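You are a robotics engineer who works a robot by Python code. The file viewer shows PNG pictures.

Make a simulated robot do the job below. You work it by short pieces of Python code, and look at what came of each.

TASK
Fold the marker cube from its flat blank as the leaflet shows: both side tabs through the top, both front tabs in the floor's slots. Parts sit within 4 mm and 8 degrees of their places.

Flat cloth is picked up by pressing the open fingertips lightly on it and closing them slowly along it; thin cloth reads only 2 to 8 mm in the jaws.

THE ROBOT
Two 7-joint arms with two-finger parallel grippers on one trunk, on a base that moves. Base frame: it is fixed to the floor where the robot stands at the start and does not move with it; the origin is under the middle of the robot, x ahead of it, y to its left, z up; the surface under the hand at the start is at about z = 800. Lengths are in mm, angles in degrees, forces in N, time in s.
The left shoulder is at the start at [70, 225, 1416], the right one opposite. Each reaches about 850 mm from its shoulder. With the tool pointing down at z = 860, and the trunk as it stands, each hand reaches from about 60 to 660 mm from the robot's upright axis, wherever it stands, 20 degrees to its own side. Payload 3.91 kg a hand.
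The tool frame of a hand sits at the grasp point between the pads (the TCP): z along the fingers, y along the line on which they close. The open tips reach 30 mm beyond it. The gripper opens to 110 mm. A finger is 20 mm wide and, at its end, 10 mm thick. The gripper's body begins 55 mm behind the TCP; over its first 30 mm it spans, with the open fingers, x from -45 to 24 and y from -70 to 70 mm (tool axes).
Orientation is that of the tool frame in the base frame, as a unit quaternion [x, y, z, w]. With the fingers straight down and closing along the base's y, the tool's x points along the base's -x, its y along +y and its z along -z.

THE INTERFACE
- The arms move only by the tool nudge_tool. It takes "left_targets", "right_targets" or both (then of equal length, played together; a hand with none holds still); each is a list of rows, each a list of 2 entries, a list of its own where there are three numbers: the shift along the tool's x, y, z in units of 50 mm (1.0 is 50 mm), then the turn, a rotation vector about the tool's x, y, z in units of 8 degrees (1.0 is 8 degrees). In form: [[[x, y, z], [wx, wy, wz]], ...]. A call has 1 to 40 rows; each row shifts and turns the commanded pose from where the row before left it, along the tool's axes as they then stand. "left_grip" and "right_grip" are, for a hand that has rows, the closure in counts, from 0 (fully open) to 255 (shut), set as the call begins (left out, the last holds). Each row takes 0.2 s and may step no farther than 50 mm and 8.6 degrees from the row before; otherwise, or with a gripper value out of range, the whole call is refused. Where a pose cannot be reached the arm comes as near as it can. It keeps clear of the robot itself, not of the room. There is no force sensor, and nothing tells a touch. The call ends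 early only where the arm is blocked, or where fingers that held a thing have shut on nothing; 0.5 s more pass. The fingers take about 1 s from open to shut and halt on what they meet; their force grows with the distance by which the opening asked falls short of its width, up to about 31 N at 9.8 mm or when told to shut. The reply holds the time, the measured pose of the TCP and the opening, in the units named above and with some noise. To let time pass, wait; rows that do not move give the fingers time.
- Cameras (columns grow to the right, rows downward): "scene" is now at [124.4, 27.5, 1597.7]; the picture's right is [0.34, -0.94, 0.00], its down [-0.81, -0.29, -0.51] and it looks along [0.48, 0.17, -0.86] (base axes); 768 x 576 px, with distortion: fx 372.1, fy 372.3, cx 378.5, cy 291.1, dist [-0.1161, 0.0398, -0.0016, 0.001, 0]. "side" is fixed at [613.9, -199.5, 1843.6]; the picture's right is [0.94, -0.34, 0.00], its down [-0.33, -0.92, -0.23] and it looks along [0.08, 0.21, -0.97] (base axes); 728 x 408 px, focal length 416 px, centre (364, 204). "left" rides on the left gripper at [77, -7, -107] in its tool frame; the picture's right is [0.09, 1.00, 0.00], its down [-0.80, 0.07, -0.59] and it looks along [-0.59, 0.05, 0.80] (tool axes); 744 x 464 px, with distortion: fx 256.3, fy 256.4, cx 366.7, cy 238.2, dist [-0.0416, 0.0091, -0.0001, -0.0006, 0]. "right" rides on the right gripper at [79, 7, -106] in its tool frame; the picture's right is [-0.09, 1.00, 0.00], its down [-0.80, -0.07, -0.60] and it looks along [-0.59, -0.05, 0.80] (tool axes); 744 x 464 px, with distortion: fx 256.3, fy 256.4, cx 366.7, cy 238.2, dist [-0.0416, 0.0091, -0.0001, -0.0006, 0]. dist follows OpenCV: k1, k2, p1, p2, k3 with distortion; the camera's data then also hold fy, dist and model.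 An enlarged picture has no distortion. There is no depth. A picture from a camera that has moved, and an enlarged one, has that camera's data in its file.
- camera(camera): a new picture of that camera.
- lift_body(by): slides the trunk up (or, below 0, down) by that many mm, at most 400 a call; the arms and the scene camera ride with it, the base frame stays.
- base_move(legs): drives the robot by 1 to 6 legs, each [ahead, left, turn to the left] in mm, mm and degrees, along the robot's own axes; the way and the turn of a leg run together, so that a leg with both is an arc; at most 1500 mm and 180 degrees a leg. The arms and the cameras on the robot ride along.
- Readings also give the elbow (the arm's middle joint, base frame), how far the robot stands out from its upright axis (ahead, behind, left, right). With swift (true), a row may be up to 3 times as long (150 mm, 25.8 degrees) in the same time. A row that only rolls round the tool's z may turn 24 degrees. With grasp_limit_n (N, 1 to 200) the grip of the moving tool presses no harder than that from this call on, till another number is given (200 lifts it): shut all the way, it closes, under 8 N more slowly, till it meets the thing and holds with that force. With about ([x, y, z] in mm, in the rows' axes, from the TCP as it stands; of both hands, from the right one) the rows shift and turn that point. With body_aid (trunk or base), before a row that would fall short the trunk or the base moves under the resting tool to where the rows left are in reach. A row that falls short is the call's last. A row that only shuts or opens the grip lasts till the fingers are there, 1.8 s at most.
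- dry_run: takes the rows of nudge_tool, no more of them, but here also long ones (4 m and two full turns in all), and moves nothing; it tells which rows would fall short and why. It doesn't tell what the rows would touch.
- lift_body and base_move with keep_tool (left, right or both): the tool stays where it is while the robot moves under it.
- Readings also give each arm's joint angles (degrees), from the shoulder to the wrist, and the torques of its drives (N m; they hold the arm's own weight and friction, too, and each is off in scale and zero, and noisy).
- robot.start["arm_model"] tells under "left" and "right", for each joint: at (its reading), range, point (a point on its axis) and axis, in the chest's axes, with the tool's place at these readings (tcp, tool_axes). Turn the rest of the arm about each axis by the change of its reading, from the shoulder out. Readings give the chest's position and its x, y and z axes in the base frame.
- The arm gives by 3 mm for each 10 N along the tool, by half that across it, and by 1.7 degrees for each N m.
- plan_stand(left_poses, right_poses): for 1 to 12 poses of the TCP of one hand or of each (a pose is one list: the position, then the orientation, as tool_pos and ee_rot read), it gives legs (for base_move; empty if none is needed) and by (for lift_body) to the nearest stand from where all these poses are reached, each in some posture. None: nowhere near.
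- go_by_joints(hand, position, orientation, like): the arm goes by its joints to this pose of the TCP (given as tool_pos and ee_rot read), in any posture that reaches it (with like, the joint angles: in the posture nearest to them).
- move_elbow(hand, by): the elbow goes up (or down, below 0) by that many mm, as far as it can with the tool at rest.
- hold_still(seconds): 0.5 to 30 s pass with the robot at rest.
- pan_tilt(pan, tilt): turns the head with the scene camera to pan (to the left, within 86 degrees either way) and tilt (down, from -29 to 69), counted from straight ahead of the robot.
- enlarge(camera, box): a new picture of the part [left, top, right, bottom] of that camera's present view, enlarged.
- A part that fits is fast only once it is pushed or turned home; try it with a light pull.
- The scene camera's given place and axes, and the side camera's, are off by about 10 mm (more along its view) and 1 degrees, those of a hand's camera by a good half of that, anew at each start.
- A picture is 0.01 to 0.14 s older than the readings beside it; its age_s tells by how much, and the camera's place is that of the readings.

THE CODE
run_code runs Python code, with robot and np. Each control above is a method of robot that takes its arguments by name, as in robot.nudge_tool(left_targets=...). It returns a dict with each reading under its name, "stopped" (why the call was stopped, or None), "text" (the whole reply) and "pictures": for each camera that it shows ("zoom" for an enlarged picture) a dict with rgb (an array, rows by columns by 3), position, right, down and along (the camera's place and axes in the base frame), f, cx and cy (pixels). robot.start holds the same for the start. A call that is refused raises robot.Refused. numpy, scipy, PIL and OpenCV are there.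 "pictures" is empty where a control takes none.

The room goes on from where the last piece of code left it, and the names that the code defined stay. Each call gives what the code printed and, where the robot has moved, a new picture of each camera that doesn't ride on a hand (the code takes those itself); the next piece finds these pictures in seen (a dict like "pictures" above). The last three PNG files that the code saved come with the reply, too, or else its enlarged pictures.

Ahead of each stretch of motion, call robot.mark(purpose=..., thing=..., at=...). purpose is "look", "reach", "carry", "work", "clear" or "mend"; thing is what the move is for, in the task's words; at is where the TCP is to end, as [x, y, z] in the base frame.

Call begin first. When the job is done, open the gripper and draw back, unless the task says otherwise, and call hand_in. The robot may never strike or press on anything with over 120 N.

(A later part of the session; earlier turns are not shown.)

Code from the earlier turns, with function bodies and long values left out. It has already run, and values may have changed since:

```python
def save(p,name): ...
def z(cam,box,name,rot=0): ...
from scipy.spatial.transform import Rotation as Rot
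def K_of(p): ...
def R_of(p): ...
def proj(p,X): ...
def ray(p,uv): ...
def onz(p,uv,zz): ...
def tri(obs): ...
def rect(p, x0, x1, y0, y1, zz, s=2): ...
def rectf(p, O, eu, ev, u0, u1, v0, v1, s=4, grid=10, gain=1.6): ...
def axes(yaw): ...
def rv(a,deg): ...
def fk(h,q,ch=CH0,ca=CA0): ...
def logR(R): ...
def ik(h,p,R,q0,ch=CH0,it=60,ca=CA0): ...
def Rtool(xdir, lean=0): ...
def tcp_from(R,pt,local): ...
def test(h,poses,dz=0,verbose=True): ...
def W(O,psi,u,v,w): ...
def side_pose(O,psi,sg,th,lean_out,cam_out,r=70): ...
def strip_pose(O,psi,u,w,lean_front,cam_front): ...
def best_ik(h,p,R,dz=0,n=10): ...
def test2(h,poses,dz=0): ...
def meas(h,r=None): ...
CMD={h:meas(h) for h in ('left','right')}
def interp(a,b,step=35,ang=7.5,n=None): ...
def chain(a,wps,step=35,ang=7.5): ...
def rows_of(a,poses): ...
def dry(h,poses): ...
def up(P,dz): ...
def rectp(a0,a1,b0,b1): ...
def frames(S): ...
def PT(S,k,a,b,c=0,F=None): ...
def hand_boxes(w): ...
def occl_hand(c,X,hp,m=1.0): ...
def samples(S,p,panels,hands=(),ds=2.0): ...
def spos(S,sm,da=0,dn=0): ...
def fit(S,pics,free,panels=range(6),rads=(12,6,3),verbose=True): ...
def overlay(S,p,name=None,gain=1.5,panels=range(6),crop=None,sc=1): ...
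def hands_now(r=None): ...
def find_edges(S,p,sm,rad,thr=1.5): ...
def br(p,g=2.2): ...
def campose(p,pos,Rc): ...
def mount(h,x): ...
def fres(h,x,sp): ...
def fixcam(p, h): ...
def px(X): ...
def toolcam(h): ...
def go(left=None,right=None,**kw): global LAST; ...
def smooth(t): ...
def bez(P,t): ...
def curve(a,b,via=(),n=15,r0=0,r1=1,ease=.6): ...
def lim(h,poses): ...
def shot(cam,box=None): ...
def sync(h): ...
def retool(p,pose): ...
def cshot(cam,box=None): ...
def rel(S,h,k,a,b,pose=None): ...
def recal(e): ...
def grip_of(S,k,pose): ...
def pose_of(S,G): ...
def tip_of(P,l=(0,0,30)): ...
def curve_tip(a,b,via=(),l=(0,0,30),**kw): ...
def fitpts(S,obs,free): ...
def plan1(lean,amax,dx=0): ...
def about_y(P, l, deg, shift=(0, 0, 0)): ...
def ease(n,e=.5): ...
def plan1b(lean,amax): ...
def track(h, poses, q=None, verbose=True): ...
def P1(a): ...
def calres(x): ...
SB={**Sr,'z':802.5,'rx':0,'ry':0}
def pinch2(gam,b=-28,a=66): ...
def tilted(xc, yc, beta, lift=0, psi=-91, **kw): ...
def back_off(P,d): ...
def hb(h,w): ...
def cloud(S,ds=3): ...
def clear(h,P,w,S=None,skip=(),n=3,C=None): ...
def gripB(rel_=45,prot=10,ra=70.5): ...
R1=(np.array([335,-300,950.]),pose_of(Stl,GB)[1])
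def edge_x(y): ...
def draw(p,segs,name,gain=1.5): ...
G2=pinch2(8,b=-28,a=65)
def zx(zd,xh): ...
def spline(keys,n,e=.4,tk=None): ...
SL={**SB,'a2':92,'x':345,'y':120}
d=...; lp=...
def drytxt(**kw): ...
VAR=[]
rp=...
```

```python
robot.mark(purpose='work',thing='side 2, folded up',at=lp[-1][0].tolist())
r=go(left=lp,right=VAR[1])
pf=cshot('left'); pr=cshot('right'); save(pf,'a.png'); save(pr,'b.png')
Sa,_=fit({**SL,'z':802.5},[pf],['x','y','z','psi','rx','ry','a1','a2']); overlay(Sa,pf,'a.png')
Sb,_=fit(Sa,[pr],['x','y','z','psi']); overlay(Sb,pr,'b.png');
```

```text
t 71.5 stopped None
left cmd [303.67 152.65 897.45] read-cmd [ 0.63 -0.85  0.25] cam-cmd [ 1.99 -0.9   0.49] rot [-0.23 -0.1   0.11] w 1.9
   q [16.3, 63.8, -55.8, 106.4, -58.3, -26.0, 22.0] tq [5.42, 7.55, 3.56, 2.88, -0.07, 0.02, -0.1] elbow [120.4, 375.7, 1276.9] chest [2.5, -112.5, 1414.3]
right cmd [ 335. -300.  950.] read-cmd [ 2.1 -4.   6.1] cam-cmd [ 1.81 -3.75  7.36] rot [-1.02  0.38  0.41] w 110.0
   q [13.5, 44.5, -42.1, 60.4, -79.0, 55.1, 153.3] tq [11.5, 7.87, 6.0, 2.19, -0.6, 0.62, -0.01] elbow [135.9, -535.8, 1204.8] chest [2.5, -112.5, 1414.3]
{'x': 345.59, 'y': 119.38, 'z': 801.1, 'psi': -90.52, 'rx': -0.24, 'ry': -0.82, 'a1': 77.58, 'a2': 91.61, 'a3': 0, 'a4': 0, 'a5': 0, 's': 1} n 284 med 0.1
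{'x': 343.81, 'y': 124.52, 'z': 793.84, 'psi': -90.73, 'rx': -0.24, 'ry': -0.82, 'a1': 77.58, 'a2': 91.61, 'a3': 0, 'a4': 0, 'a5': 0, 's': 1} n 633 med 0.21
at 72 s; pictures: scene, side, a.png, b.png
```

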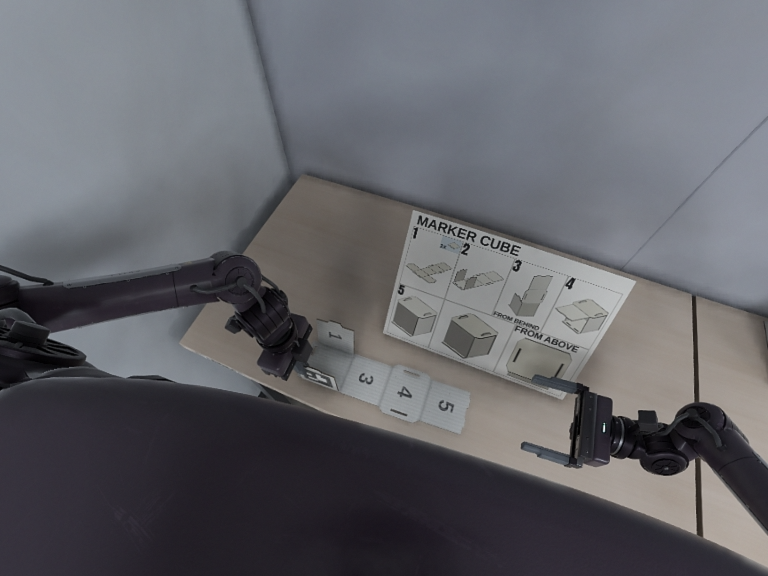

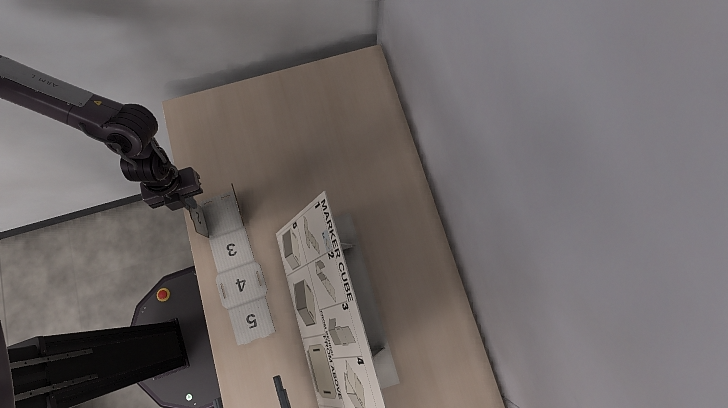

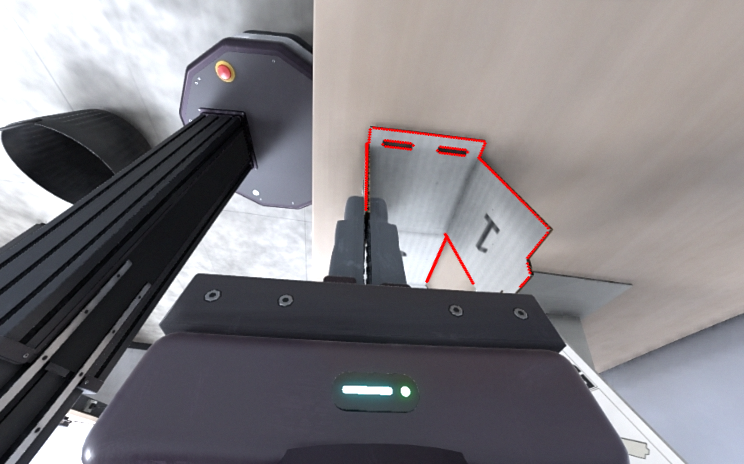

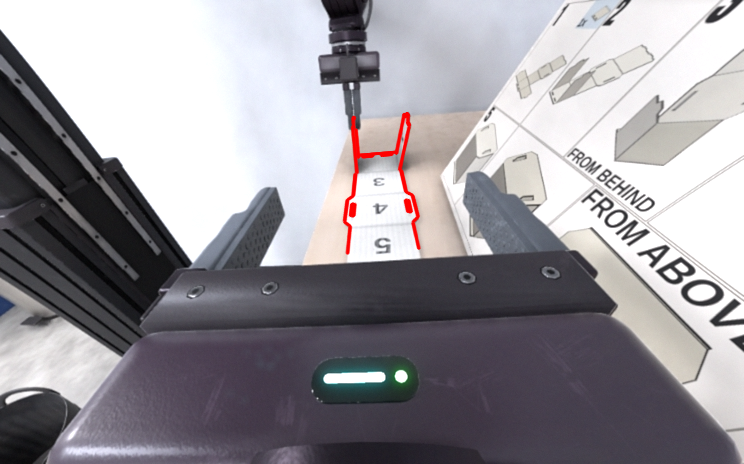

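```python
sync('right')
Pz=[cshot('left',b) for b in ([350,110,570,250],[400,170,590,295])]
Sa,_=fit(Sa,Pz,['x','y','z','psi','rx','ry','a1','a2'])
G2m=grip_of(Sa,2,Pz[0]['tool']); print(G2m,G2)
lip_t=Pz[0]['tool'][1].T@(PT(Sa,0,-56,-45,-1.5)-Pz[0]['tool'][0]); print('lip',tip_of(CMD['left'],lip_t), PT(SL,0,-56,-45,-1.5))
def about_w(P,l,axis,deg,shift=(0,0,0)):
    c=tip_of(P,l)+np.array(shift,float); R=rv(axis,deg)@P[1]; return (c-R@np.array(l,float),R)
eu,ev,ew=axes(Sa['psi']); Pg=CMD['left']
ts=ease(14); lp=[about_w(Pg,lip_t,ev,-56*t,[-5*t,-130*t**1.6,0]) for t in ts]; lim('left',lp)
for t,P in zip(ts,lp):
    S_=tilted(345-5*t,119.4-130*t**1.6,56*t,psi=-90.5,a1=78,a2=92,a3=-min(15,45*t),a4=-min(6,10*t))
    print(clear('right',CMD['right'],110,S_,n=1),clear('left',P,3,S_,skip=[('tip','p2'),('fin','p2')],n=1))
d=drytxt(left=lp); print(d)
```

```text
{'x': 345.43, 'y': 119.57, 'z': 801.17, 'psi': -90.47, 'rx': -0.16, 'ry': -0.76, 'a1': 77.58, 'a2': 91.46, 'a3': 0, 'a4': 0, 'a5': 0, 's': 1} n 342 med 0.16
(2, array([ 96.62, -31.46,   0.25]), array([[-0.13, -0.  , -0.99],
       [-0.99,  0.  ,  0.13],
       [ 0.  ,  1.  , -0.01]])) (2, array([ 94.71, -32.18,   0.  ]), array([[-0.14,  0.  , -0.99],
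       [-0.99,  0.  ,  0.14],
       [ 0.  ,  1.  ,  0.  ]]))
lip [300.75 176.31 799.16] [300.64 176.51 800.6 ]
rows 14 max step 8.310095362912653 max turn 4.979591836734699
[(92.0, 'body', 'leaf')] [(55.6, 'body', 'p2')]
[(92.0, 'body', 'leaf')] [(55.6, 'body', 'p2')]
[(92.0, 'body', 'leaf')] [(55.7, 'body', 'p2')]
[(92.0, 'body', 'leaf')] [(55.8, 'body', 'p2')]
[(92.0, 'body', 'leaf')] [(55.9, 'body', 'p2')]
[(92.0, 'body', 'leaf')] [(56.0, 'body', 'p2')]
[(73.5, 'tip+1', 'p5')] [(56.1, 'body', 'p2')]
[(55.4, 'tip+1', 'p5')] [(56.3, 'body', 'p2')]
[(47.8, 'tip+1', 'p5')] [(56.4, 'body', 'p2')]
[(47.2, 'tip+1', 'p5')] [(56.6, 'body', 'p2')]
[(56.8, 'tip-1', 'p5')] [(48.6, 'cam', 'table')]
[(70.5, 'tip-1', 'p5')] [(35.3, 'cam', 'table')]
[(83.5, 'tip-1', 'p5')] [(24.0, 'cam', 'table')]
[(92.0, 'body', 'leaf')] [(15.4, 'cam', 'table')]
every row is in reach
at 72 s; pictures: scene, side, 216_zoom.png, 217_zoom.png
```

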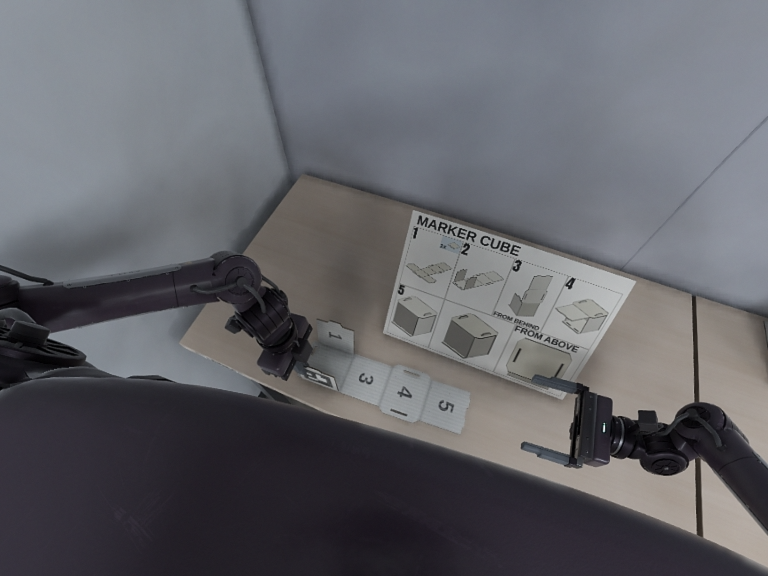

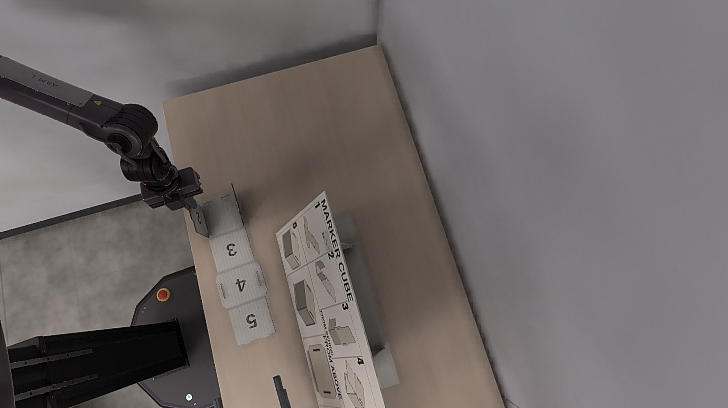

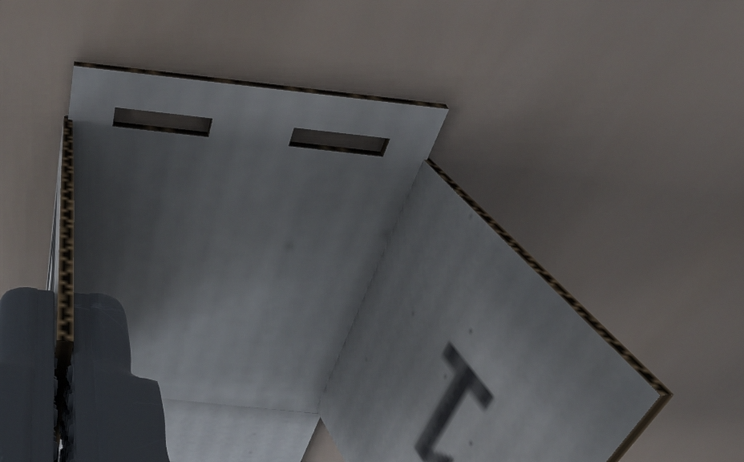

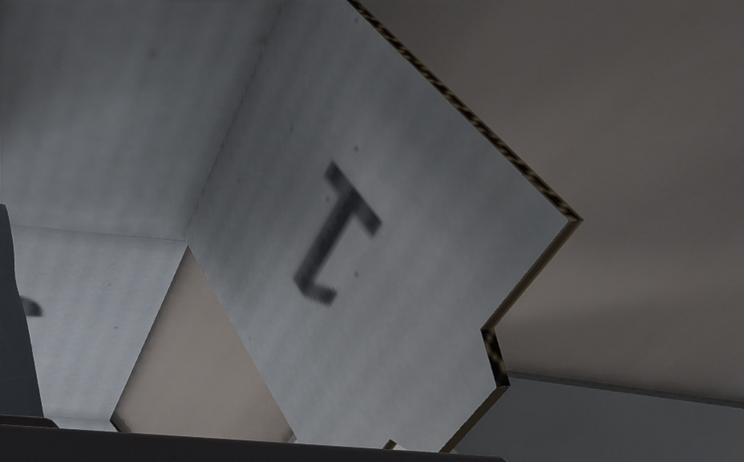

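```python
robot.mark(purpose='carry',thing='the blank, tipped so the other hand can take the back panel',at=lp[-1][0].tolist())
r=go(left=lp)
pf=cshot('left'); pr=cshot('right'); ps_=cshot('scene',[290,300,590,470])
save(pf,'a.png'); save(pr,'b.png'); save(ps_,'c.png')
```

```text
t 74.9 stopped None
left cmd [299.42 114.55 873.72] read-cmd [ 1.48  0.35 -0.92] cam-cmd [0.48 2.22 0.24] rot [-0.73  0.08 -0.24] w 1.9
   q [14.1, 54.0, -58.6, 69.2, -52.5, 44.0, -11.3] tq [6.27, 7.9, 2.29, 2.19, -0.4, 0.1, -0.09] elbow [126.0, 345.6, 1234.3] chest [3.9, -110.8, 1415.5]
at 75 s; pictures: scene, side, a.png, b.png, c.png
```

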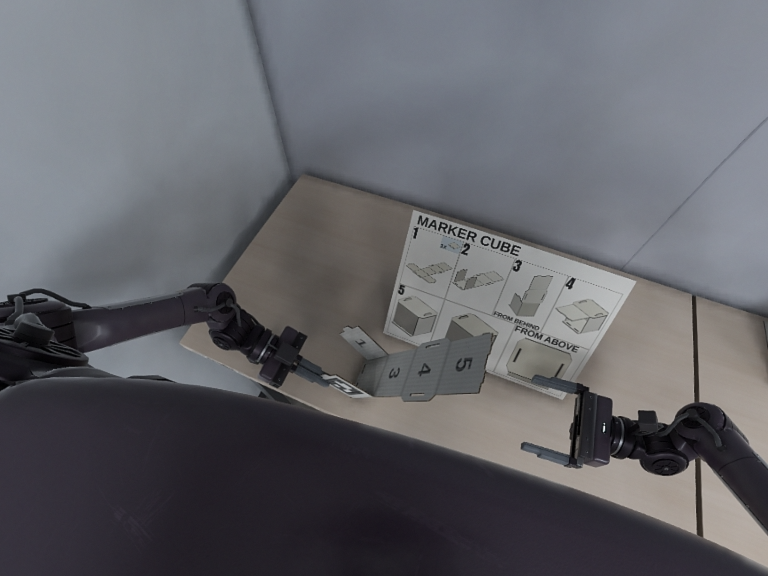

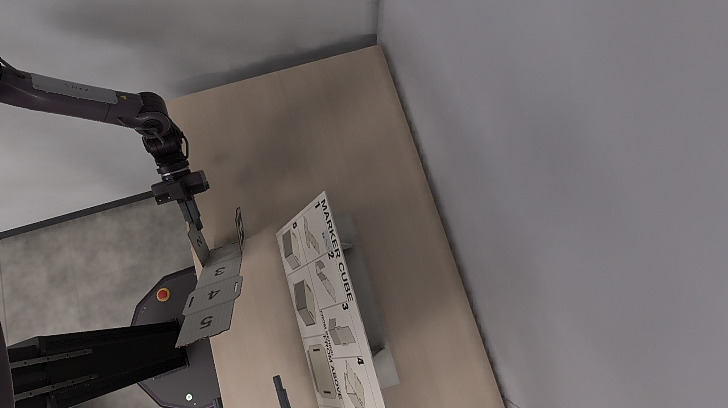

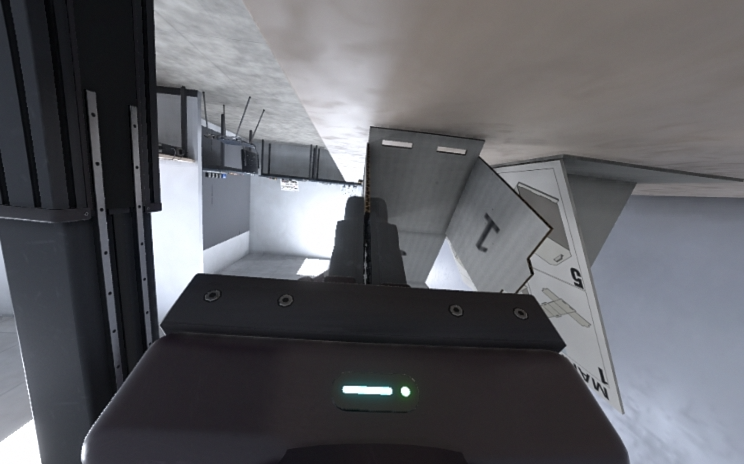

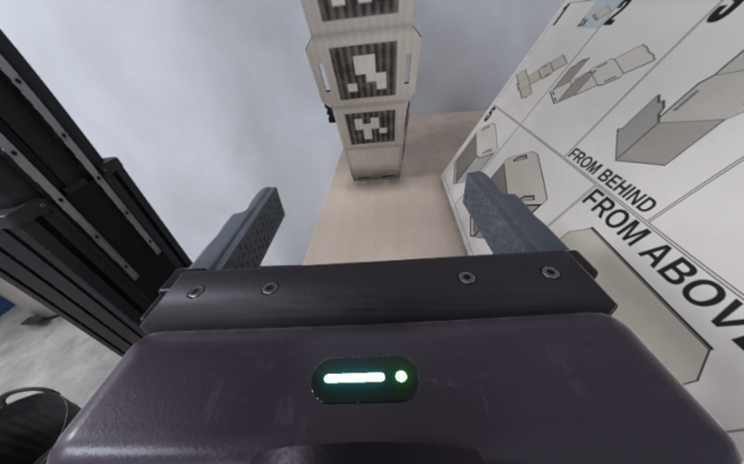

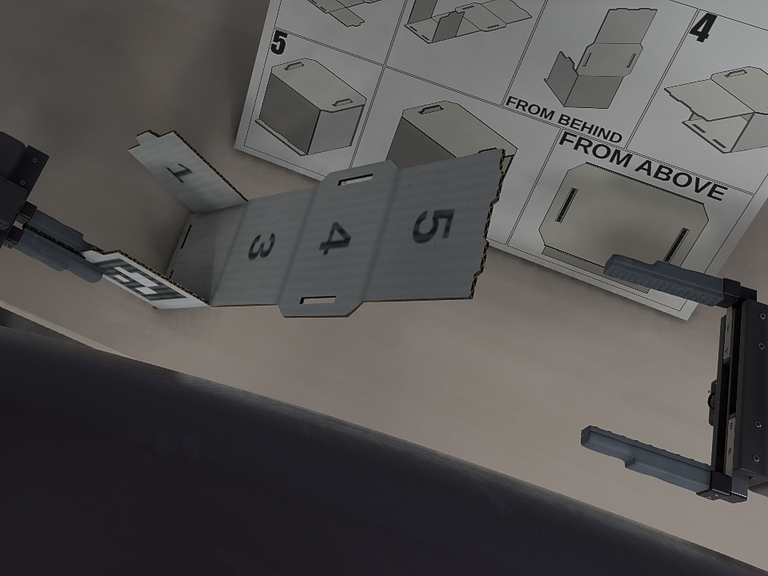

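```python
S_=tilted(340,-11,56,psi=-90.5,a1=77.5,a2=91.5,a3=-6,a4=-2)
Sl,_=fit(S_,[pf],['x','y','z','psi','rx','ry','a1','a2'],panels=[0,1,2])
Ss=fitpts(S_,[(ps_,(503,150),(5,88.2,46.5,1.5)),(ps_,(471,297),(5,88.2,-46.5,1.5)),(ps_,(284,316),(4,12,-56,1.5)),(ps_,(348,316),(4,78,-56,1.5)),(ps_,(327,174),(4,12,56,1.5)),(ps_,(388,160),(4,78,56,1.5)),(ps_,(246,202),(3,0,46.5,1.5)),(ps_,(212,306),(3,0,-46.5,1.5)),(ps_,(127,150),(1,88.2,-43,1.5)),(ps_,(172,131),(1,88.2,43,1.5))],['x','y','z','psi','ry','a3','a4'])
Ss,_=fit(Ss,[ps_],['x','y','z','psi','rx','ry','a1','a3','a4','a5'],rads=(6,3)); overlay(Ss,ps_,'c.png')
pz=cshot('right',[220,0,520,190])
Sb,_=fit({**Ss,'y':Ss['y']+4},[pr],['x','y','z','psi','ry'],rads=(8,4,3))
Sb,_=fit(Sb,[pz],['x','y','z','psi','rx','ry','a3','a4','a5'],rads=(8,4,3)); overlay(Sb,pz,'b.png',gain=1.2);
```

```text
{'x': 339.85, 'y': 15.27, 'z': 848.19, 'psi': -91.54, 'rx': -0.42, 'ry': -57.57, 'a1': 77.69, 'a2': 91.2, 'a3': -6, 'a4': -2, 'a5': 0, 's': 1} n 240 med 0.17
{'x': 343.77, 'y': -0.09, 'z': 849.8, 'psi': -91.25, 'ry': -79.68, 'a3': -29.36, 'a4': 4.92} [  2.5  -0.7  -2.1   0.6  -1.7  -1.2  -3.7  -1.4   5.   -1.9   5.   -0.5  -1.9  -8.6  -9.8  -6.9  29.8 -13.2 -24.7  39.3]
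{'x': 346.42, 'y': -4.52, 'z': 840.96, 'psi': -90.08, 'rx': 0.99, 'ry': -72.82, 'a1': 79.27, 'a2': 91.5, 'a3': -16.51, 'a4': -0.14, 'a5': -0.07, 's': 1} n 514 med 0.25
{'x': 340.13, 'y': 9.59, 'z': 843.78, 'psi': -89.26, 'rx': 0.99, 'ry': -70.49, 'a1': 79.27, 'a2': 91.5, 'a3': -16.51, 'a4': -0.14, 'a5': -0.07, 's': 1} n 446 med 0.32
{'x': 339.76, 'y': 11.38, 'z': 845.13, 'psi': -90.38, 'rx': 0.3, 'ry': -64.5, 'a1': 79.27, 'a2': 91.5, 'a3': -9.29, 'a4': -0.34, 'a5': -0.71, 's': 1} n 417 med 0.33
at 75 s; pictures: c.png, b.png
```

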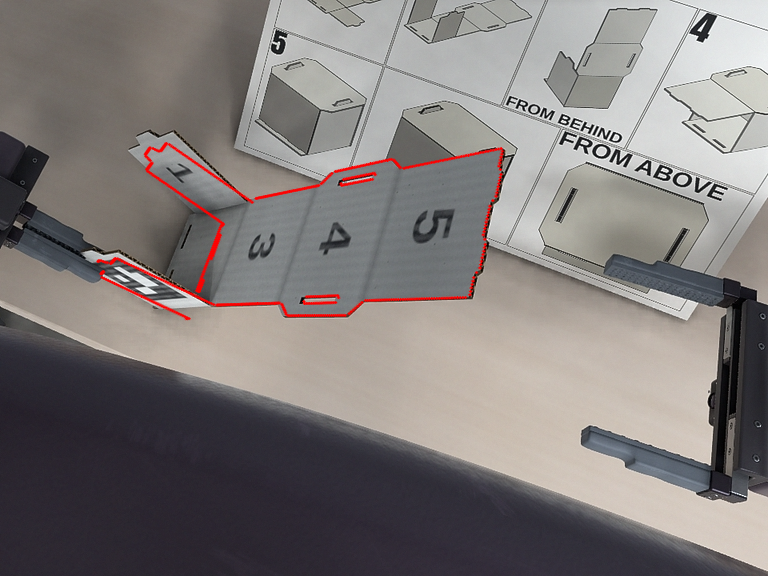

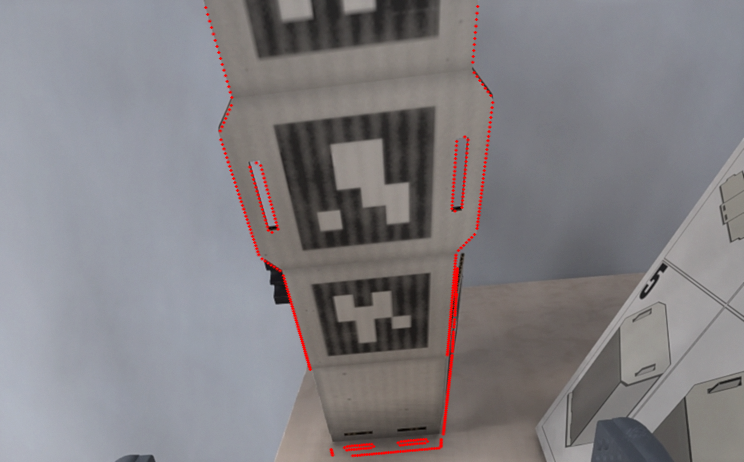

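```python
S_={**Sl,'a3':-1,'a4':-.3,'a5':0}
Ss=fitpts(S_,[(ps_,(503,150),(5,88.2,46.5,1.5)),(ps_,(471,297),(5,88.2,-46.5,1.5)),(ps_,(284,316),(4,12,-56,1.5)),(ps_,(348,316),(4,78,-56,1.5)),(ps_,(327,174),(4,12,56,1.5)),(ps_,(388,160),(4,78,56,1.5)),(ps_,(246,202),(3,0,46.5,1.5)),(ps_,(212,306),(3,0,-46.5,1.5)),(ps_,(127,150),(1,88.2,43,1.5)),(ps_,(172,131),(1,88.2,-43,1.5))],['x','y','z','psi','ry','a3'])
Ss,_=fit(Ss,[ps_],['x','y','z','psi','rx','ry','a1','a2','a3','a4','a5'],rads=(6,3)); overlay(Ss,ps_,'c.png')
Sb=fitpts(Ss,[(pz,(232,97),(4,90,-46.5,-1.5)),(pz,(472,69),(4,90,46.5,-1.5)),(pz,(283,271),(3,90,-46.5,-1.5)),(pz,(456,254),(3,90,46.5,-1.5)),(pz,(331,441),(0,-56,-45,-1.5)),(pz,(443,433),(0,-56,45,-1.5))],['x','y','z','psi','ry','rx'])
Sb,_=fit(Sb,[pz],['x','y','z','psi','rx','ry','a3','a4','a5'],panels=[0,3,4,5],rads=(4,3)); overlay(Sb,pz,'b.png',gain=1.2);
for S in (Sl,Ss,Sb): print(frames(S)[3][0],frames(S)[3][1][:,1],PT(S,0,-56,45,-1.5),PT(S,0,-56,-45,-1.5))
```

```text
{'x': 343.25, 'y': 13.33, 'z': 844.14, 'psi': -89.98, 'ry': -54.86, 'a3': -0.3} [ 0.2  0.1  0.3 -1.2 -0.8 -0.3 -1.7 -1.5  2.  -0.   2.4  1.   1.5 -1.2 -3.1 -0.1 -2.1  1.1  1.2  3.1]
{'x': 342.88, 'y': 10.6, 'z': 849.63, 'psi': -90.29, 'rx': 0.14, 'ry': -56.88, 'a1': 77.3, 'a2': 91.6, 'a3': -1.62, 'a4': -0.16, 'a5': 0.25, 's': 1} n 687 med 0.11
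{'x': 340.45, 'y': 16.0, 'z': 849.37, 'psi': -91.63, 'ry': -56.47, 'rx': -0.3} [-0.4  0.7  0.4  0.3 -0.8 -1.2  0.9 -0.8  2.4  0.4 -2.5  0.7]
{'x': 339.89, 'y': 16.58, 'z': 848.61, 'psi': -91.12, 'rx': -0.12, 'ry': -56.5, 'a1': 77.3, 'a2': 91.6, 'a3': -1.34, 'a4': -0.32, 'a5': 0.7, 's': 1} n 378 med 0.17
[339.47  -8.86 886.17] [ 1.   -0.03 -0.01] [385.25  42.82 799.79] [295.29  45.24 800.44]
[342.66 -13.98 887.32] [ 1. -0.  0.] [388.14  39.72 802.02] [298.14  40.17 801.8 ]
[339.48  -8.25 886.13] [ 1.   -0.02 -0.  ] [385.36  45.35 800.99] [295.38  47.12 801.18]
at 75 s; pictures: c.png, b.png
```

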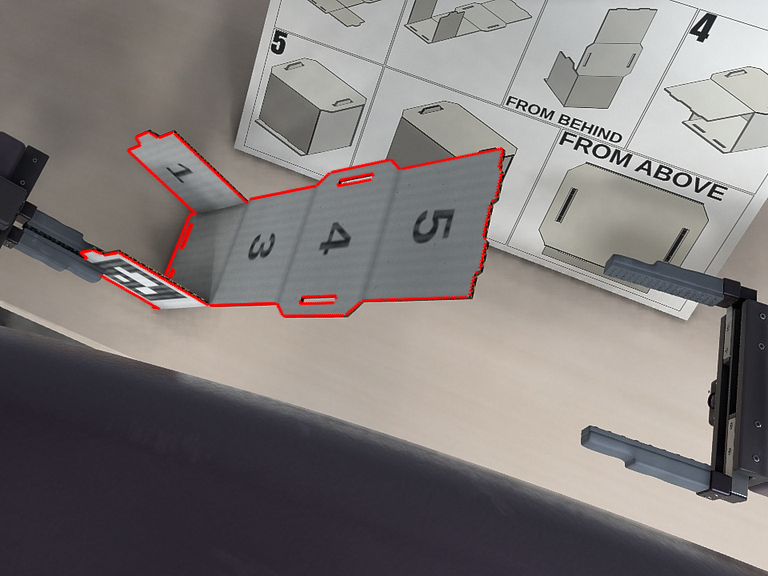

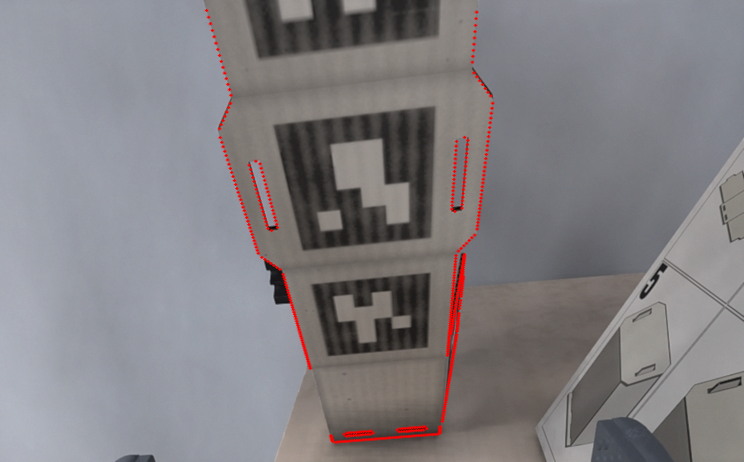

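```python
GB=gripB(50,11,73); gB=pose_of(Sb,GB); print(gB)
rp=curve(CMD['right'],back_off(gB,8),via=[back_off(gB,100)[0]],n=13); lim('right',rp)
print([clear('right',P,110,Sb,n=1)[0] for P in rp])
S90={**tilted(340,-80,0),'a1':90,'a2':90,'a3':90}
print(clear('right',pose_of(S90,GB),93,S90,n=12))
d=drytxt(right=rp+[gB,pose_of({**S90,'a3':72},GB),pose_of(S90,GB)]); print(d)
if 'every' in d:
    robot.mark(purpose='reach',thing='the back panel (3), by its edges from behind',at=gB[0].tolist())
    r=go(right=rp)
    pr=cshot('right'); Sb2,_=fit(Sb,[pr],['x','y','z','psi','rx','ry','a3','a4'],panels=[0,3,4],rads=(10,5,3)); overlay(Sb2,pr,'a.png',gain=1.2)
    print(grip_of(Sb2,3,pr['tool']),GB)
```

```text
(array([338.39, -70.47, 945.93]), array([[ 0.  ,  1.  ,  0.02],
       [ 0.09, -0.02,  1.  ],
       [ 1.  , -0.  , -0.09]]))
rows 13 max step 22.970202422305455 max turn 0.20344251382322268
[(92.4, 'body', 'leaf'), (93.0, 'body', 'leaf'), (94.0, 'body', 'leaf'), (92.6, 'wrist', 'leaf'), (93.5, 'wrist', 'leaf'), (80.4, 'tip+1', 'p4'), (62.7, 'tip+1', 'p4'), (46.0, 'tip+1', 'p4'), (30.8, 'tip+1', 'p4'), (17.6, 'tip+1', 'p4'), (9.3, 'tip+1', 'p4'), (8.5, 'tip+1', 'p3'), (8.5, 'tip+1', 'p3')]
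[(-0.0, 'tip+1', 'p1'), (0.0, 'tip+1', 'p3'), (-0.0, 'tip-1', 'p2'), (-0.0, 'tip-1', 'p3'), (3.5, 'fin+1', 'p3'), (3.5, 'fin-1', 'p3'), (3.8, 'fin+1', 'p4'), (3.8, 'fin-1', 'p4'), (4.0, 'tip+1', 'p4'), (4.0, 'tip-1', 'p4'), (6.8, 'fin+1', 'p1'), (6.8, 'fin-1', 'p2')]
every row is in reach
t 78.6 stopped None
right cmd [338.24 -78.43 946.64] read-cmd [ 1.76  0.73 -2.44] cam-cmd [ 0.59  1.86 -2.06] rot [ 0.17 -0.09  0.26] w 110.0
   q [3.5, 19.4, -31.1, 71.7, -63.9, 23.3, 166.6] tq [9.17, -0.01, 3.59, 4.72, -0.4, 0.76, -0.03] elbow [102.7, -425.3, 1132.4] chest [3.7, -110.4, 1415.7]
{'x': 338.58, 'y': 15.27, 'z': 849.37, 'psi': -91.3, 'rx': -0.31, 'ry': -57.08, 'a1': 77.3, 'a2': 91.6, 'a3': -2.03, 'a4': 0.18, 'a5': 0.7, 's': 1} n 274 med 0.15
(3, array([ 88.43,   1.26, -22.65]), array([[ 0.77, -0.  , -0.64],
       [-0.01,  1.  , -0.01],
       [ 0.64,  0.01,  0.77]])) (3, array([ 84.62,   0.  , -16.91]), array([[ 0.77,  0.  , -0.64],
       [ 0.  ,  1.  ,  0.  ],
       [ 0.64, -0.  ,  0.77]]))
at 79 s; pictures: scene, side, a.png
```

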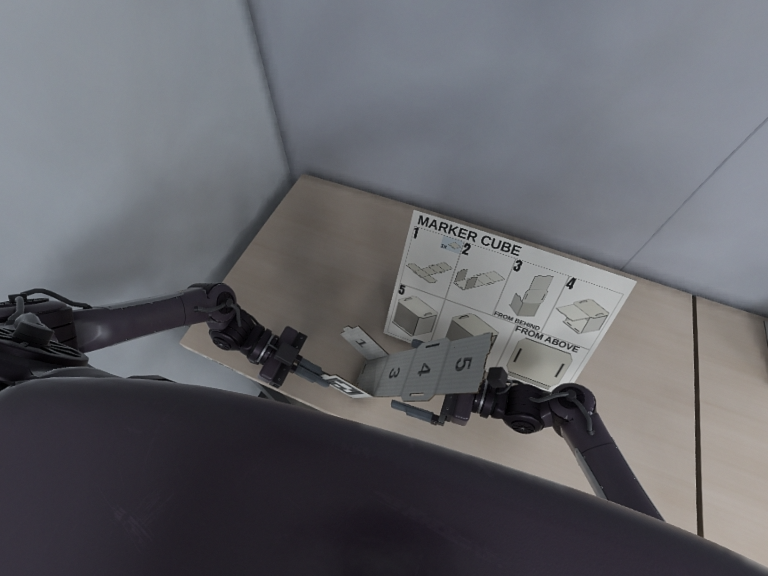

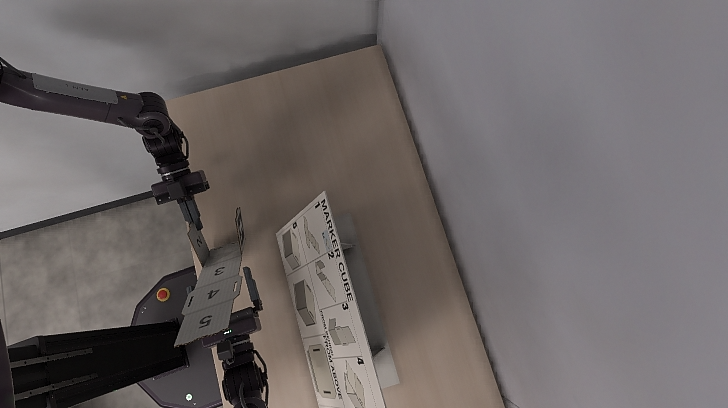

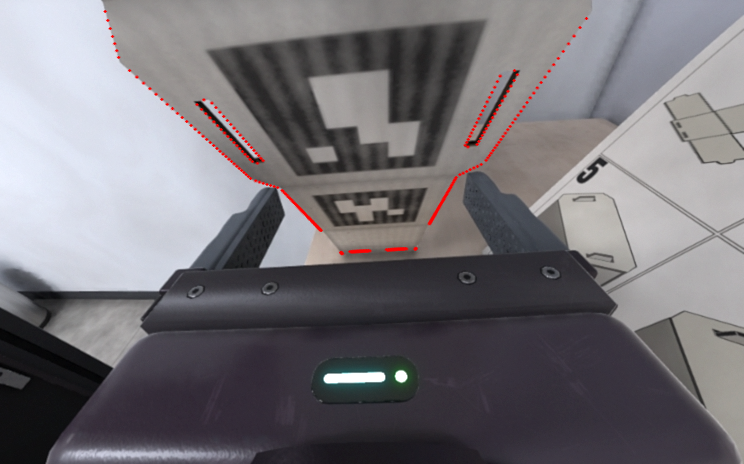

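```python
Pz=[cshot('right',b) for b in ([270,150,470,275],[90,0,330,200],[400,0,620,200])]
Sb2,_=fit(Sb2,Pz,['x','y','z','psi','rx','ry','a3','a4'],panels=[0,3,4],rads=(6,3))
Gm=grip_of(Sb2,3,Pz[0]['tool']); print(Gm[1],np.degrees(logR(Gm[2]@GB[2].T)))
def retarget(h,target,seen_tool):
    # move the commanded pose by what separates the seen pose from the target
    return (CMD[h][0]+target[0]-seen_tool[0], target[1]@seen_tool[1].T@CMD[h][1])
gB=retarget('right',pose_of(Sb2,GB),Pz[0]['tool'])
r=go(right=curve(CMD['right'],gB,n=3),right_grip=22)
r=go(right=[CMD['right']],right_grip=255,grasp_limit_n=24)
Pz=[cshot('right',b) for b in ([270,150,470,275],[70,0,330,200],[400,0,640,200])]
Sb3,_=fit(Sb2,Pz,['x','y','z','psi','rx','ry','a3','a4'],panels=[0,3,4],rads=(12,6,3))
Gm=grip_of(Sb3,3,Pz[0]['tool']); print(Gm[1],np.degrees(logR(Gm[2]@GB[2].T)))
overlay(Sb3,Pz[0],'a.png',gain=1.2); ps_=cshot('scene',[320,310,470,430]); save(ps_,'b.png')
```

```text
{'x': 338.77, 'y': 14.83, 'z': 849.11, 'psi': -91.3, 'rx': -0.24, 'ry': -57.18, 'a1': 77.3, 'a2': 91.6, 'a3': -1.83, 'a4': -0.23, 'a5': 0.7, 's': 1} n 280 med 0.21
[ 88.28   1.17 -22.69] [0.47 0.36 0.08]
t 79.7 stopped None
right cmd [337.22 -71.57 946.93] read-cmd [-1.92 -0.13 -1.43] cam-cmd [ 0.04  1.91 -1.24] rot [ 0.18 -0.36  0.15] w 101.1
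   q [2.5, 18.9, -30.8, 73.0, -62.8, 21.9, 167.2] tq [10.36, 0.18, 3.87, 4.93, -0.37, 0.81, 0.09] elbow [99.7, -426.5, 1128.4] chest [3.6, -110.4, 1415.7]
t 81.0 stopped None
right cmd [337.22 -71.57 946.93] read-cmd [-0.52  1.47 -0.93] cam-cmd [0.53 0.88 0.08] rot [-0.17 -0.04 -0.01] w 92.1
   q [2.2, 19.0, -30.5, 73.6, -62.7, 21.3, 167.8] tq [8.62, -0.84, 3.13, 5.43, -0.33, 0.66, 0.09] elbow [98.2, -422.3, 1130.5] chest [3.7, -110.5, 1415.7]
{'x': 339.69, 'y': 14.13, 'z': 847.41, 'psi': -91.83, 'rx': -0.17, 'ry': -60.37, 'a1': 77.3, 'a2': 91.6, 'a3': -5.07, 'a4': -0.1, 'a5': 0.7, 's': 1} n 203 med 0.21
[ 85.81  -0.02 -17.8 ] [ 0.15 -0.4   0.24]
at 81 s; pictures: scene, side, a.png, b.png
```

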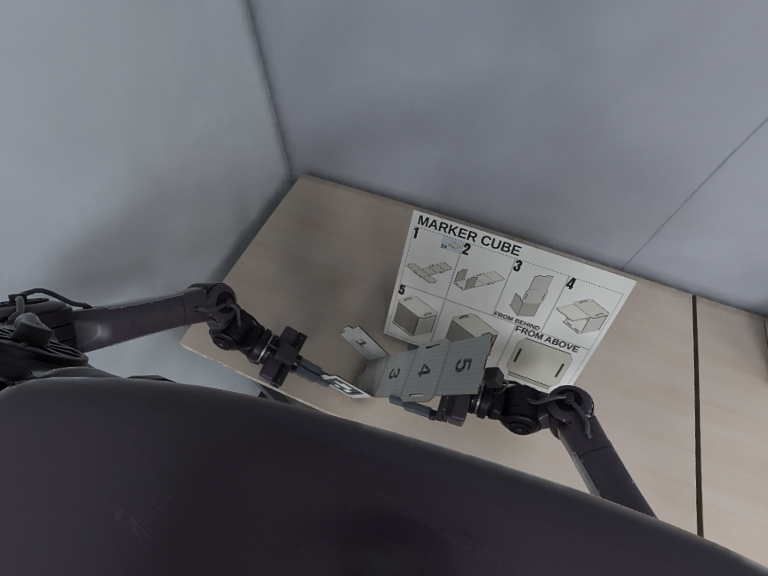

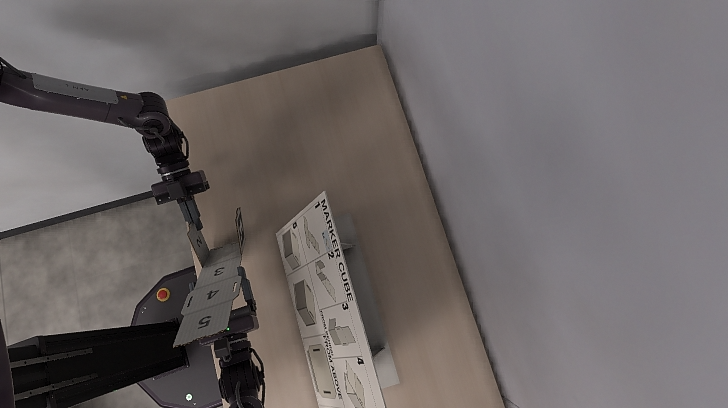

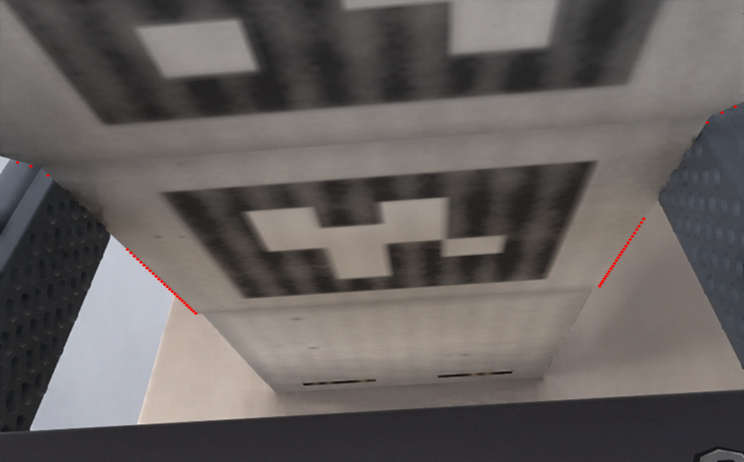

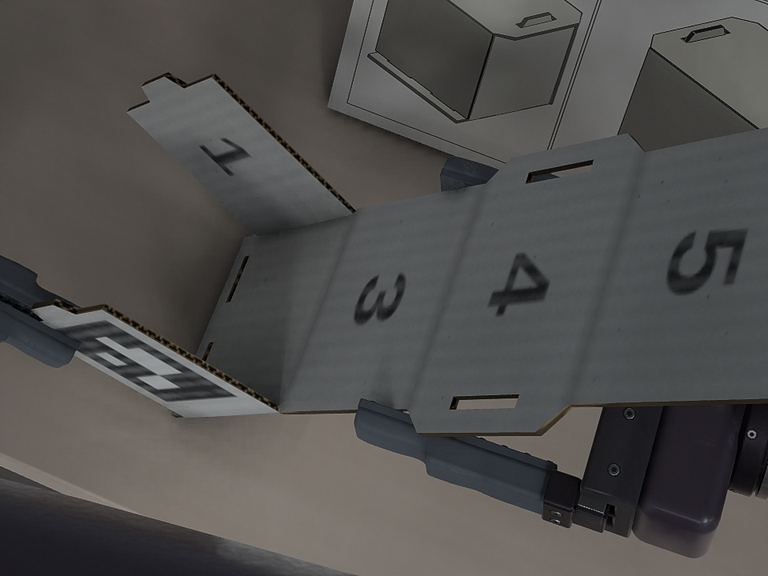

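```python
GBm=(3,np.array([85.6,0,-17.7]),rv([0,1,0],-0.3)@GB[2])
PB0=CMD['right']; PL0=CMD['left']
hB=GBm[2].T@(-GBm[1]); print('hinge 0-3',tip_of(PB0,hB))
R3=PB0[1]@GBm[2].T; th0=np.degrees(np.arcsin(R3[2,0])); psi0=np.degrees(np.arctan2(-R3[0,1],R3[1,1])); print(th0,psi0,R3[:,1])
b0=56.7
def stt(t,th1=75):
    b=b0*(1-t); th=th0+(th1-th0)*t
    return tilted(338.5,-11-55*t,b,psi=psi0,a1=77.5,a2=91.5,a3=th-b,a4=0,a5=0)
def follow(P0,G,S0_,S1_,fade=0):
    a=pose_of(S0_,G); b=pose_of(S1_,G); dR=logR(a[1].T@P0[1])
    return (b[0]+(P0[0]-a[0])*np.array([1,1,1-fade]), b[1]@Rot.from_rotvec(dR*(1-fade)).as_matrix())
print(PB0[0]-pose_of(stt(0),GBm)[0],PL0[0]-pose_of(stt(0),G2m)[0],np.degrees(logR(pose_of(stt(0),G2m)[1].T@PL0[1])),np.degrees(logR(pose_of(stt(0),GBm)[1].T@PB0[1])))
ts=ease(14)
rp=[follow(PB0,GBm,stt(0),stt(t),t) for t in ts]; lp=[follow(PL0,G2m,stt(0),stt(t),t) for t in ts]
lp=[(P[0]+[6*min(1,3*t),0,0],P[1]) for P,t in zip(lp,ts)]
lim('left',lp); lim('right',rp); d=drytxt(left=lp,right=rp); print(d)
print(clear('left',lp[-1],16,stt(1,90),skip=[('tip','p2'),('fin','p2')]))
if 'every' in d:
    robot.mark(purpose='work',thing='the back (3), folded up',at=rp[-1][0].tolist())
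    r=go(left=[CMD['left']],left_grip=220)
    r=go(left=lp,right=rp)
    pf=cshot('left'); ps_=cshot('scene',[340,300,520,440]); save(ps_,'b.png')
    Sa,_=fit({**stt(1),'a2':90},[pf],['x','y','z','psi','rx','ry','a1','a2','a3'],rads=(10,5,3)); overlay(Sa,pf,'a.png',gain=1.2)
```

```text
hinge 0-3 [338.6   -8.22 886.71]
55.221815341862936 -91.55772622609948 [ 1.   -0.03 -0.01]
[0.39 0.97 0.27] [-0.26 -0.06 -1.84] [-0.75  0.16 -0.41] [ 0.03 -0.    0.32]
rows 14 max step 13.739581097331149 max turn 5.027272937291979
rows 14 max step 9.54169687984066 max turn 1.7588187492454634
every row is in reach
[(36.3, 'block', 'p4'), (38.2, 'block', 'p5'), (40.0, 'wrist', 'p5')]
t 82.4 stopped None
left cmd [299.42 114.55 873.72] read-cmd [ 0.08 -0.75 -0.42] cam-cmd [ 1.59 -0.06 -0.19] rot [-0.49  0.09  0.02] w 14.7
   q [13.6, 54.2, -58.1, 70.0, -52.2, 43.1, -10.5] tq [6.69, 8.45, 3.9, 3.22, -0.18, 0.84, -0.06] elbow [125.1, 346.6, 1235.5] chest [3.9, -110.2, 1415.7]
t 86.2 stopped None
left cmd [302.89 -33.46 899.28] read-cmd [1.51 0.06 1.32] cam-cmd [1.27 0.48 1.66] rot [-0.51  0.32  0.03] w 14.7
   q [24.2, 34.2, -62.9, 101.5, -72.8, -45.5, 42.1] tq [8.6, 0.61, 3.43, 5.92, 0.31, 0.12, -0.08] elbow [183.4, 269.0, 1184.9] chest [3.5, -112.6, 1415.7]
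right cmd [ 336.6  -149.25  880.8 ] read-cmd [-2.2  -0.55 -0.4 ] cam-cmd [-1.06  0.78 -1.11] rot [ 0.38 -0.1  -0.05] w 92.1
   q [1.0, 26.6, -30.0, 74.9, -60.2, 9.2, 168.4] tq [8.15, 1.37, 3.58, 4.67, -0.32, 0.41, -0.02] elbow [93.4, -460.0, 1142.3] chest [3.5, -112.6, 1415.7]
{'x': 338.13, 'y': -65.0, 'z': 800.99, 'psi': -91.55, 'rx': 0.29, 'ry': -0.49, 'a1': 77.51, 'a2': 90.58, 'a3': 72.9, 'a4': 0, 'a5': 0, 's': 1} n 261 med 0.1
at 86 s; pictures: scene, side, b.png, a.png
```

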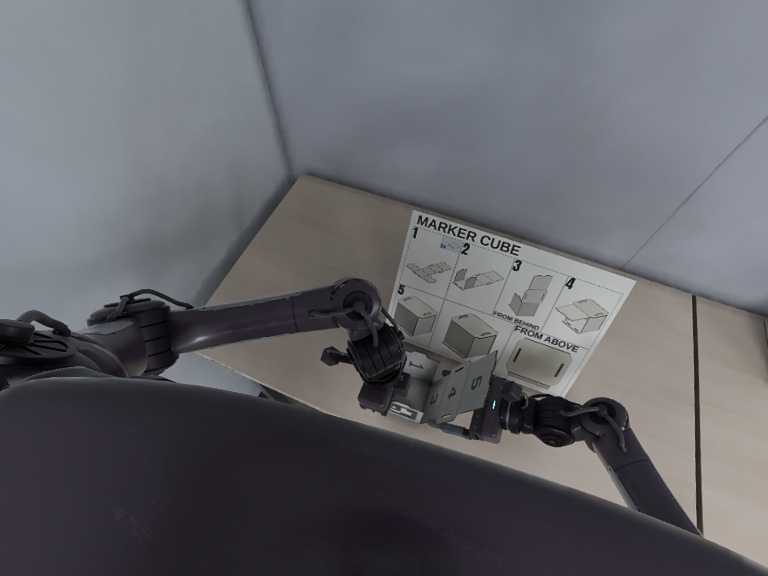

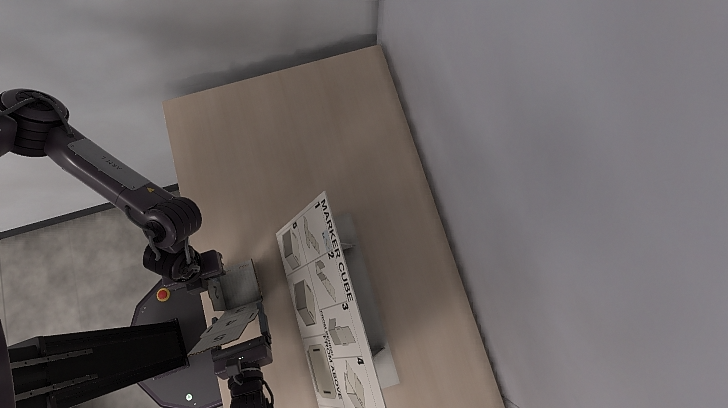

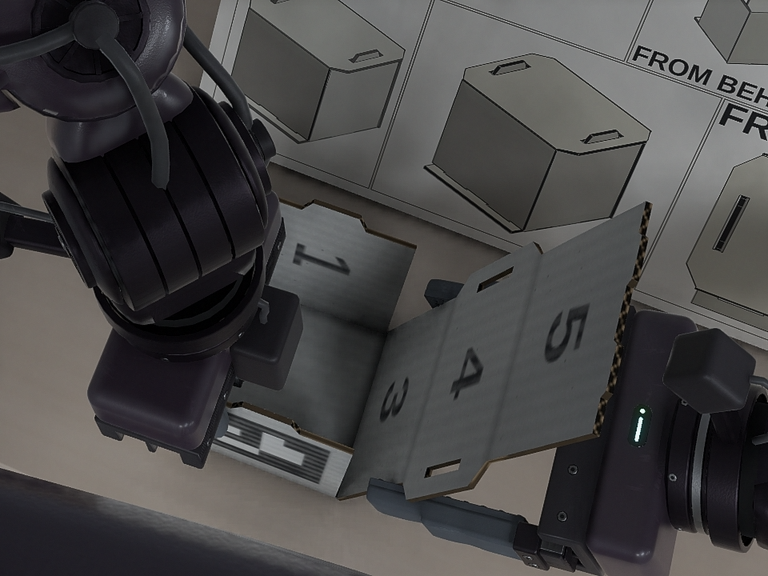

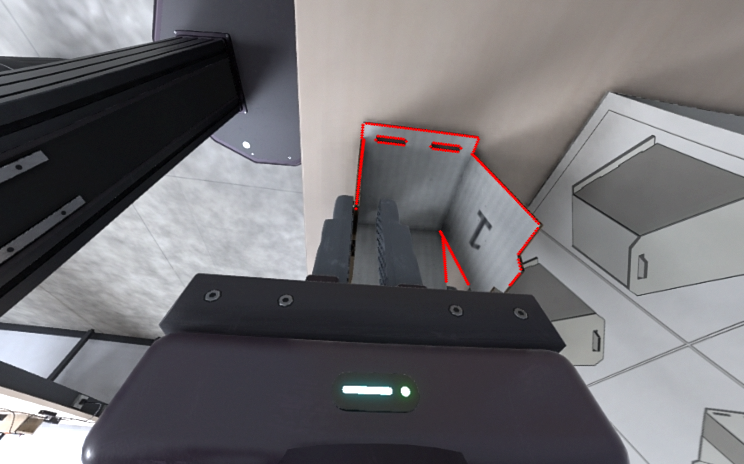

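```python
def checkB():
    Pz=[cshot('right',b) for b in ([270,150,470,275],[70,0,330,200],[400,0,640,200])]
    o=Pz[0]['tool']; R3=o[1]@GBm[2].T; o3=o[0]-R3@GBm[1]
    psi=np.degrees(np.arctan2(-R3[0,1],R3[1,1])); a,_,_=axes(psi); c=o3-45*a
    S={**Sa,'x':c[0],'y':c[1],'z':c[2],'psi':psi,'rx':0,'ry':0,'a3':np.degrees(np.arctan2(R3[2,0],R3[:,0]@a)),'a4':0,'a5':0}
    S,_=fit(S,Pz,['x','y','z','psi','rx','a3','a4'],panels=[3,4],rads=(20,10,5,3))
    Gm=grip_of(S,3,o); print('B grip',Gm[1],np.degrees(logR(Gm[2]@GB[2].T))); return S,Pz
Sb4,Pz=checkB()
eu,ev,ew=axes(Sa['psi']); PL0=CMD['left']; print(PL0[1][:,1]@ev)
def loc(S,X): o,R=frames(S)[0]; return R.T@(X-o)
n0=tip_of(PL0,(0,-7.35,30)); print('near pad',loc(Sa,n0))
def gpose(w,vn,roll):
    R=rv([0,0,1],roll)@PL0[1]; c=n0+ev*(vn-loc(Sa,n0)[1]); return (c-R@[0,-w/2,30],R)
l1=[gpose(14.7+95.3*t,-46+6*t,21*min(1,t*1.25)) for t in ease(8)]
l2=[gpose(110,-40+5*min(1,2*t),21*(1-t)) for t in ease(5)]
for P,t in zip(l1,ease(8)): print(clear('left',P,min(110,30+95.3*t),Sa,skip=[('tip-1','p2'),('fin-1','p2')],n=2),loc(Sa,tip_of(P,(0,55,30))))
for P in l2: print(clear('left',P,110,Sa,skip=[('tip-1','p2'),('fin-1','p2')],n=2))
lim('left',l1+l2); print(drytxt(left=l1+l2+[gpose(84,-42,0)]))
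```

```text
{'x': 339.8, 'y': -64.08, 'z': 802.83, 'psi': -91.91, 'rx': 0.28, 'ry': 0, 'a1': 77.51, 'a2': 90.58, 'a3': 74.38, 'a4': -0.09, 'a5': 0, 's': 1} n 218 med 0.22
B grip [ 85.92   0.01 -17.75] [ 0.24 -0.53  0.26]
0.9995156296120135
near pad [-26.1  -44.    69.24]
[(27.4, 'tip+1', 'p2'), (27.8, 'fin+1', 'p2')] [-28.59  20.77  66.87]
[(38.6, 'tip+1', 'p2'), (38.9, 'fin+1', 'p2')] [-32.72  26.9   66.69]
[(33.4, 'fin+1', 'p1'), (35.7, 'tip+1', 'p1')] [-38.45  33.88  66.5 ]
[(18.8, 'fin+1', 'p1'), (21.2, 'tip+1', 'p1')] [-45.58  40.89  66.29]
[(7.1, 'tip+1', 'p1'), (8.2, 'fin+1', 'p1')] [-53.62  47.26  66.1 ]
[(9.8, 'tip+1', 'p1'), (14.0, 'fin+1', 'p1')] [-61.81  52.47  65.93]
[(11.7, 'tip+1', 'p1'), (14.5, 'fin+1', 'p1')] [-63.98  58.44  65.74]
[(14.0, 'tip+1', 'p1'), (16.0, 'fin+1', 'p1')] [-65.41  62.68  65.61]
[(10.1, 'tip+1', 'p1'), (11.0, 'fin+1', 'p1')]
[(7.7, 'tip+1', 'p1'), (8.6, 'fin+1', 'p1')]
[(8.7, 'tip+1', 'p1'), (9.1, 'fin+1', 'p1')]
[(9.3, 'tip+1', 'p1'), (9.5, 'fin+1', 'p1')]
[(10.1, 'fin+1', 'p1'), (10.1, 'tip+1', 'p1')]
rows 13 max step 8.287330507836634 max turn 5.2079999999999975
every row is in reach
at 86 s; pictures: scene, side, 253_zoom.png, 254_zoom.png, 255_zoom.png
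```

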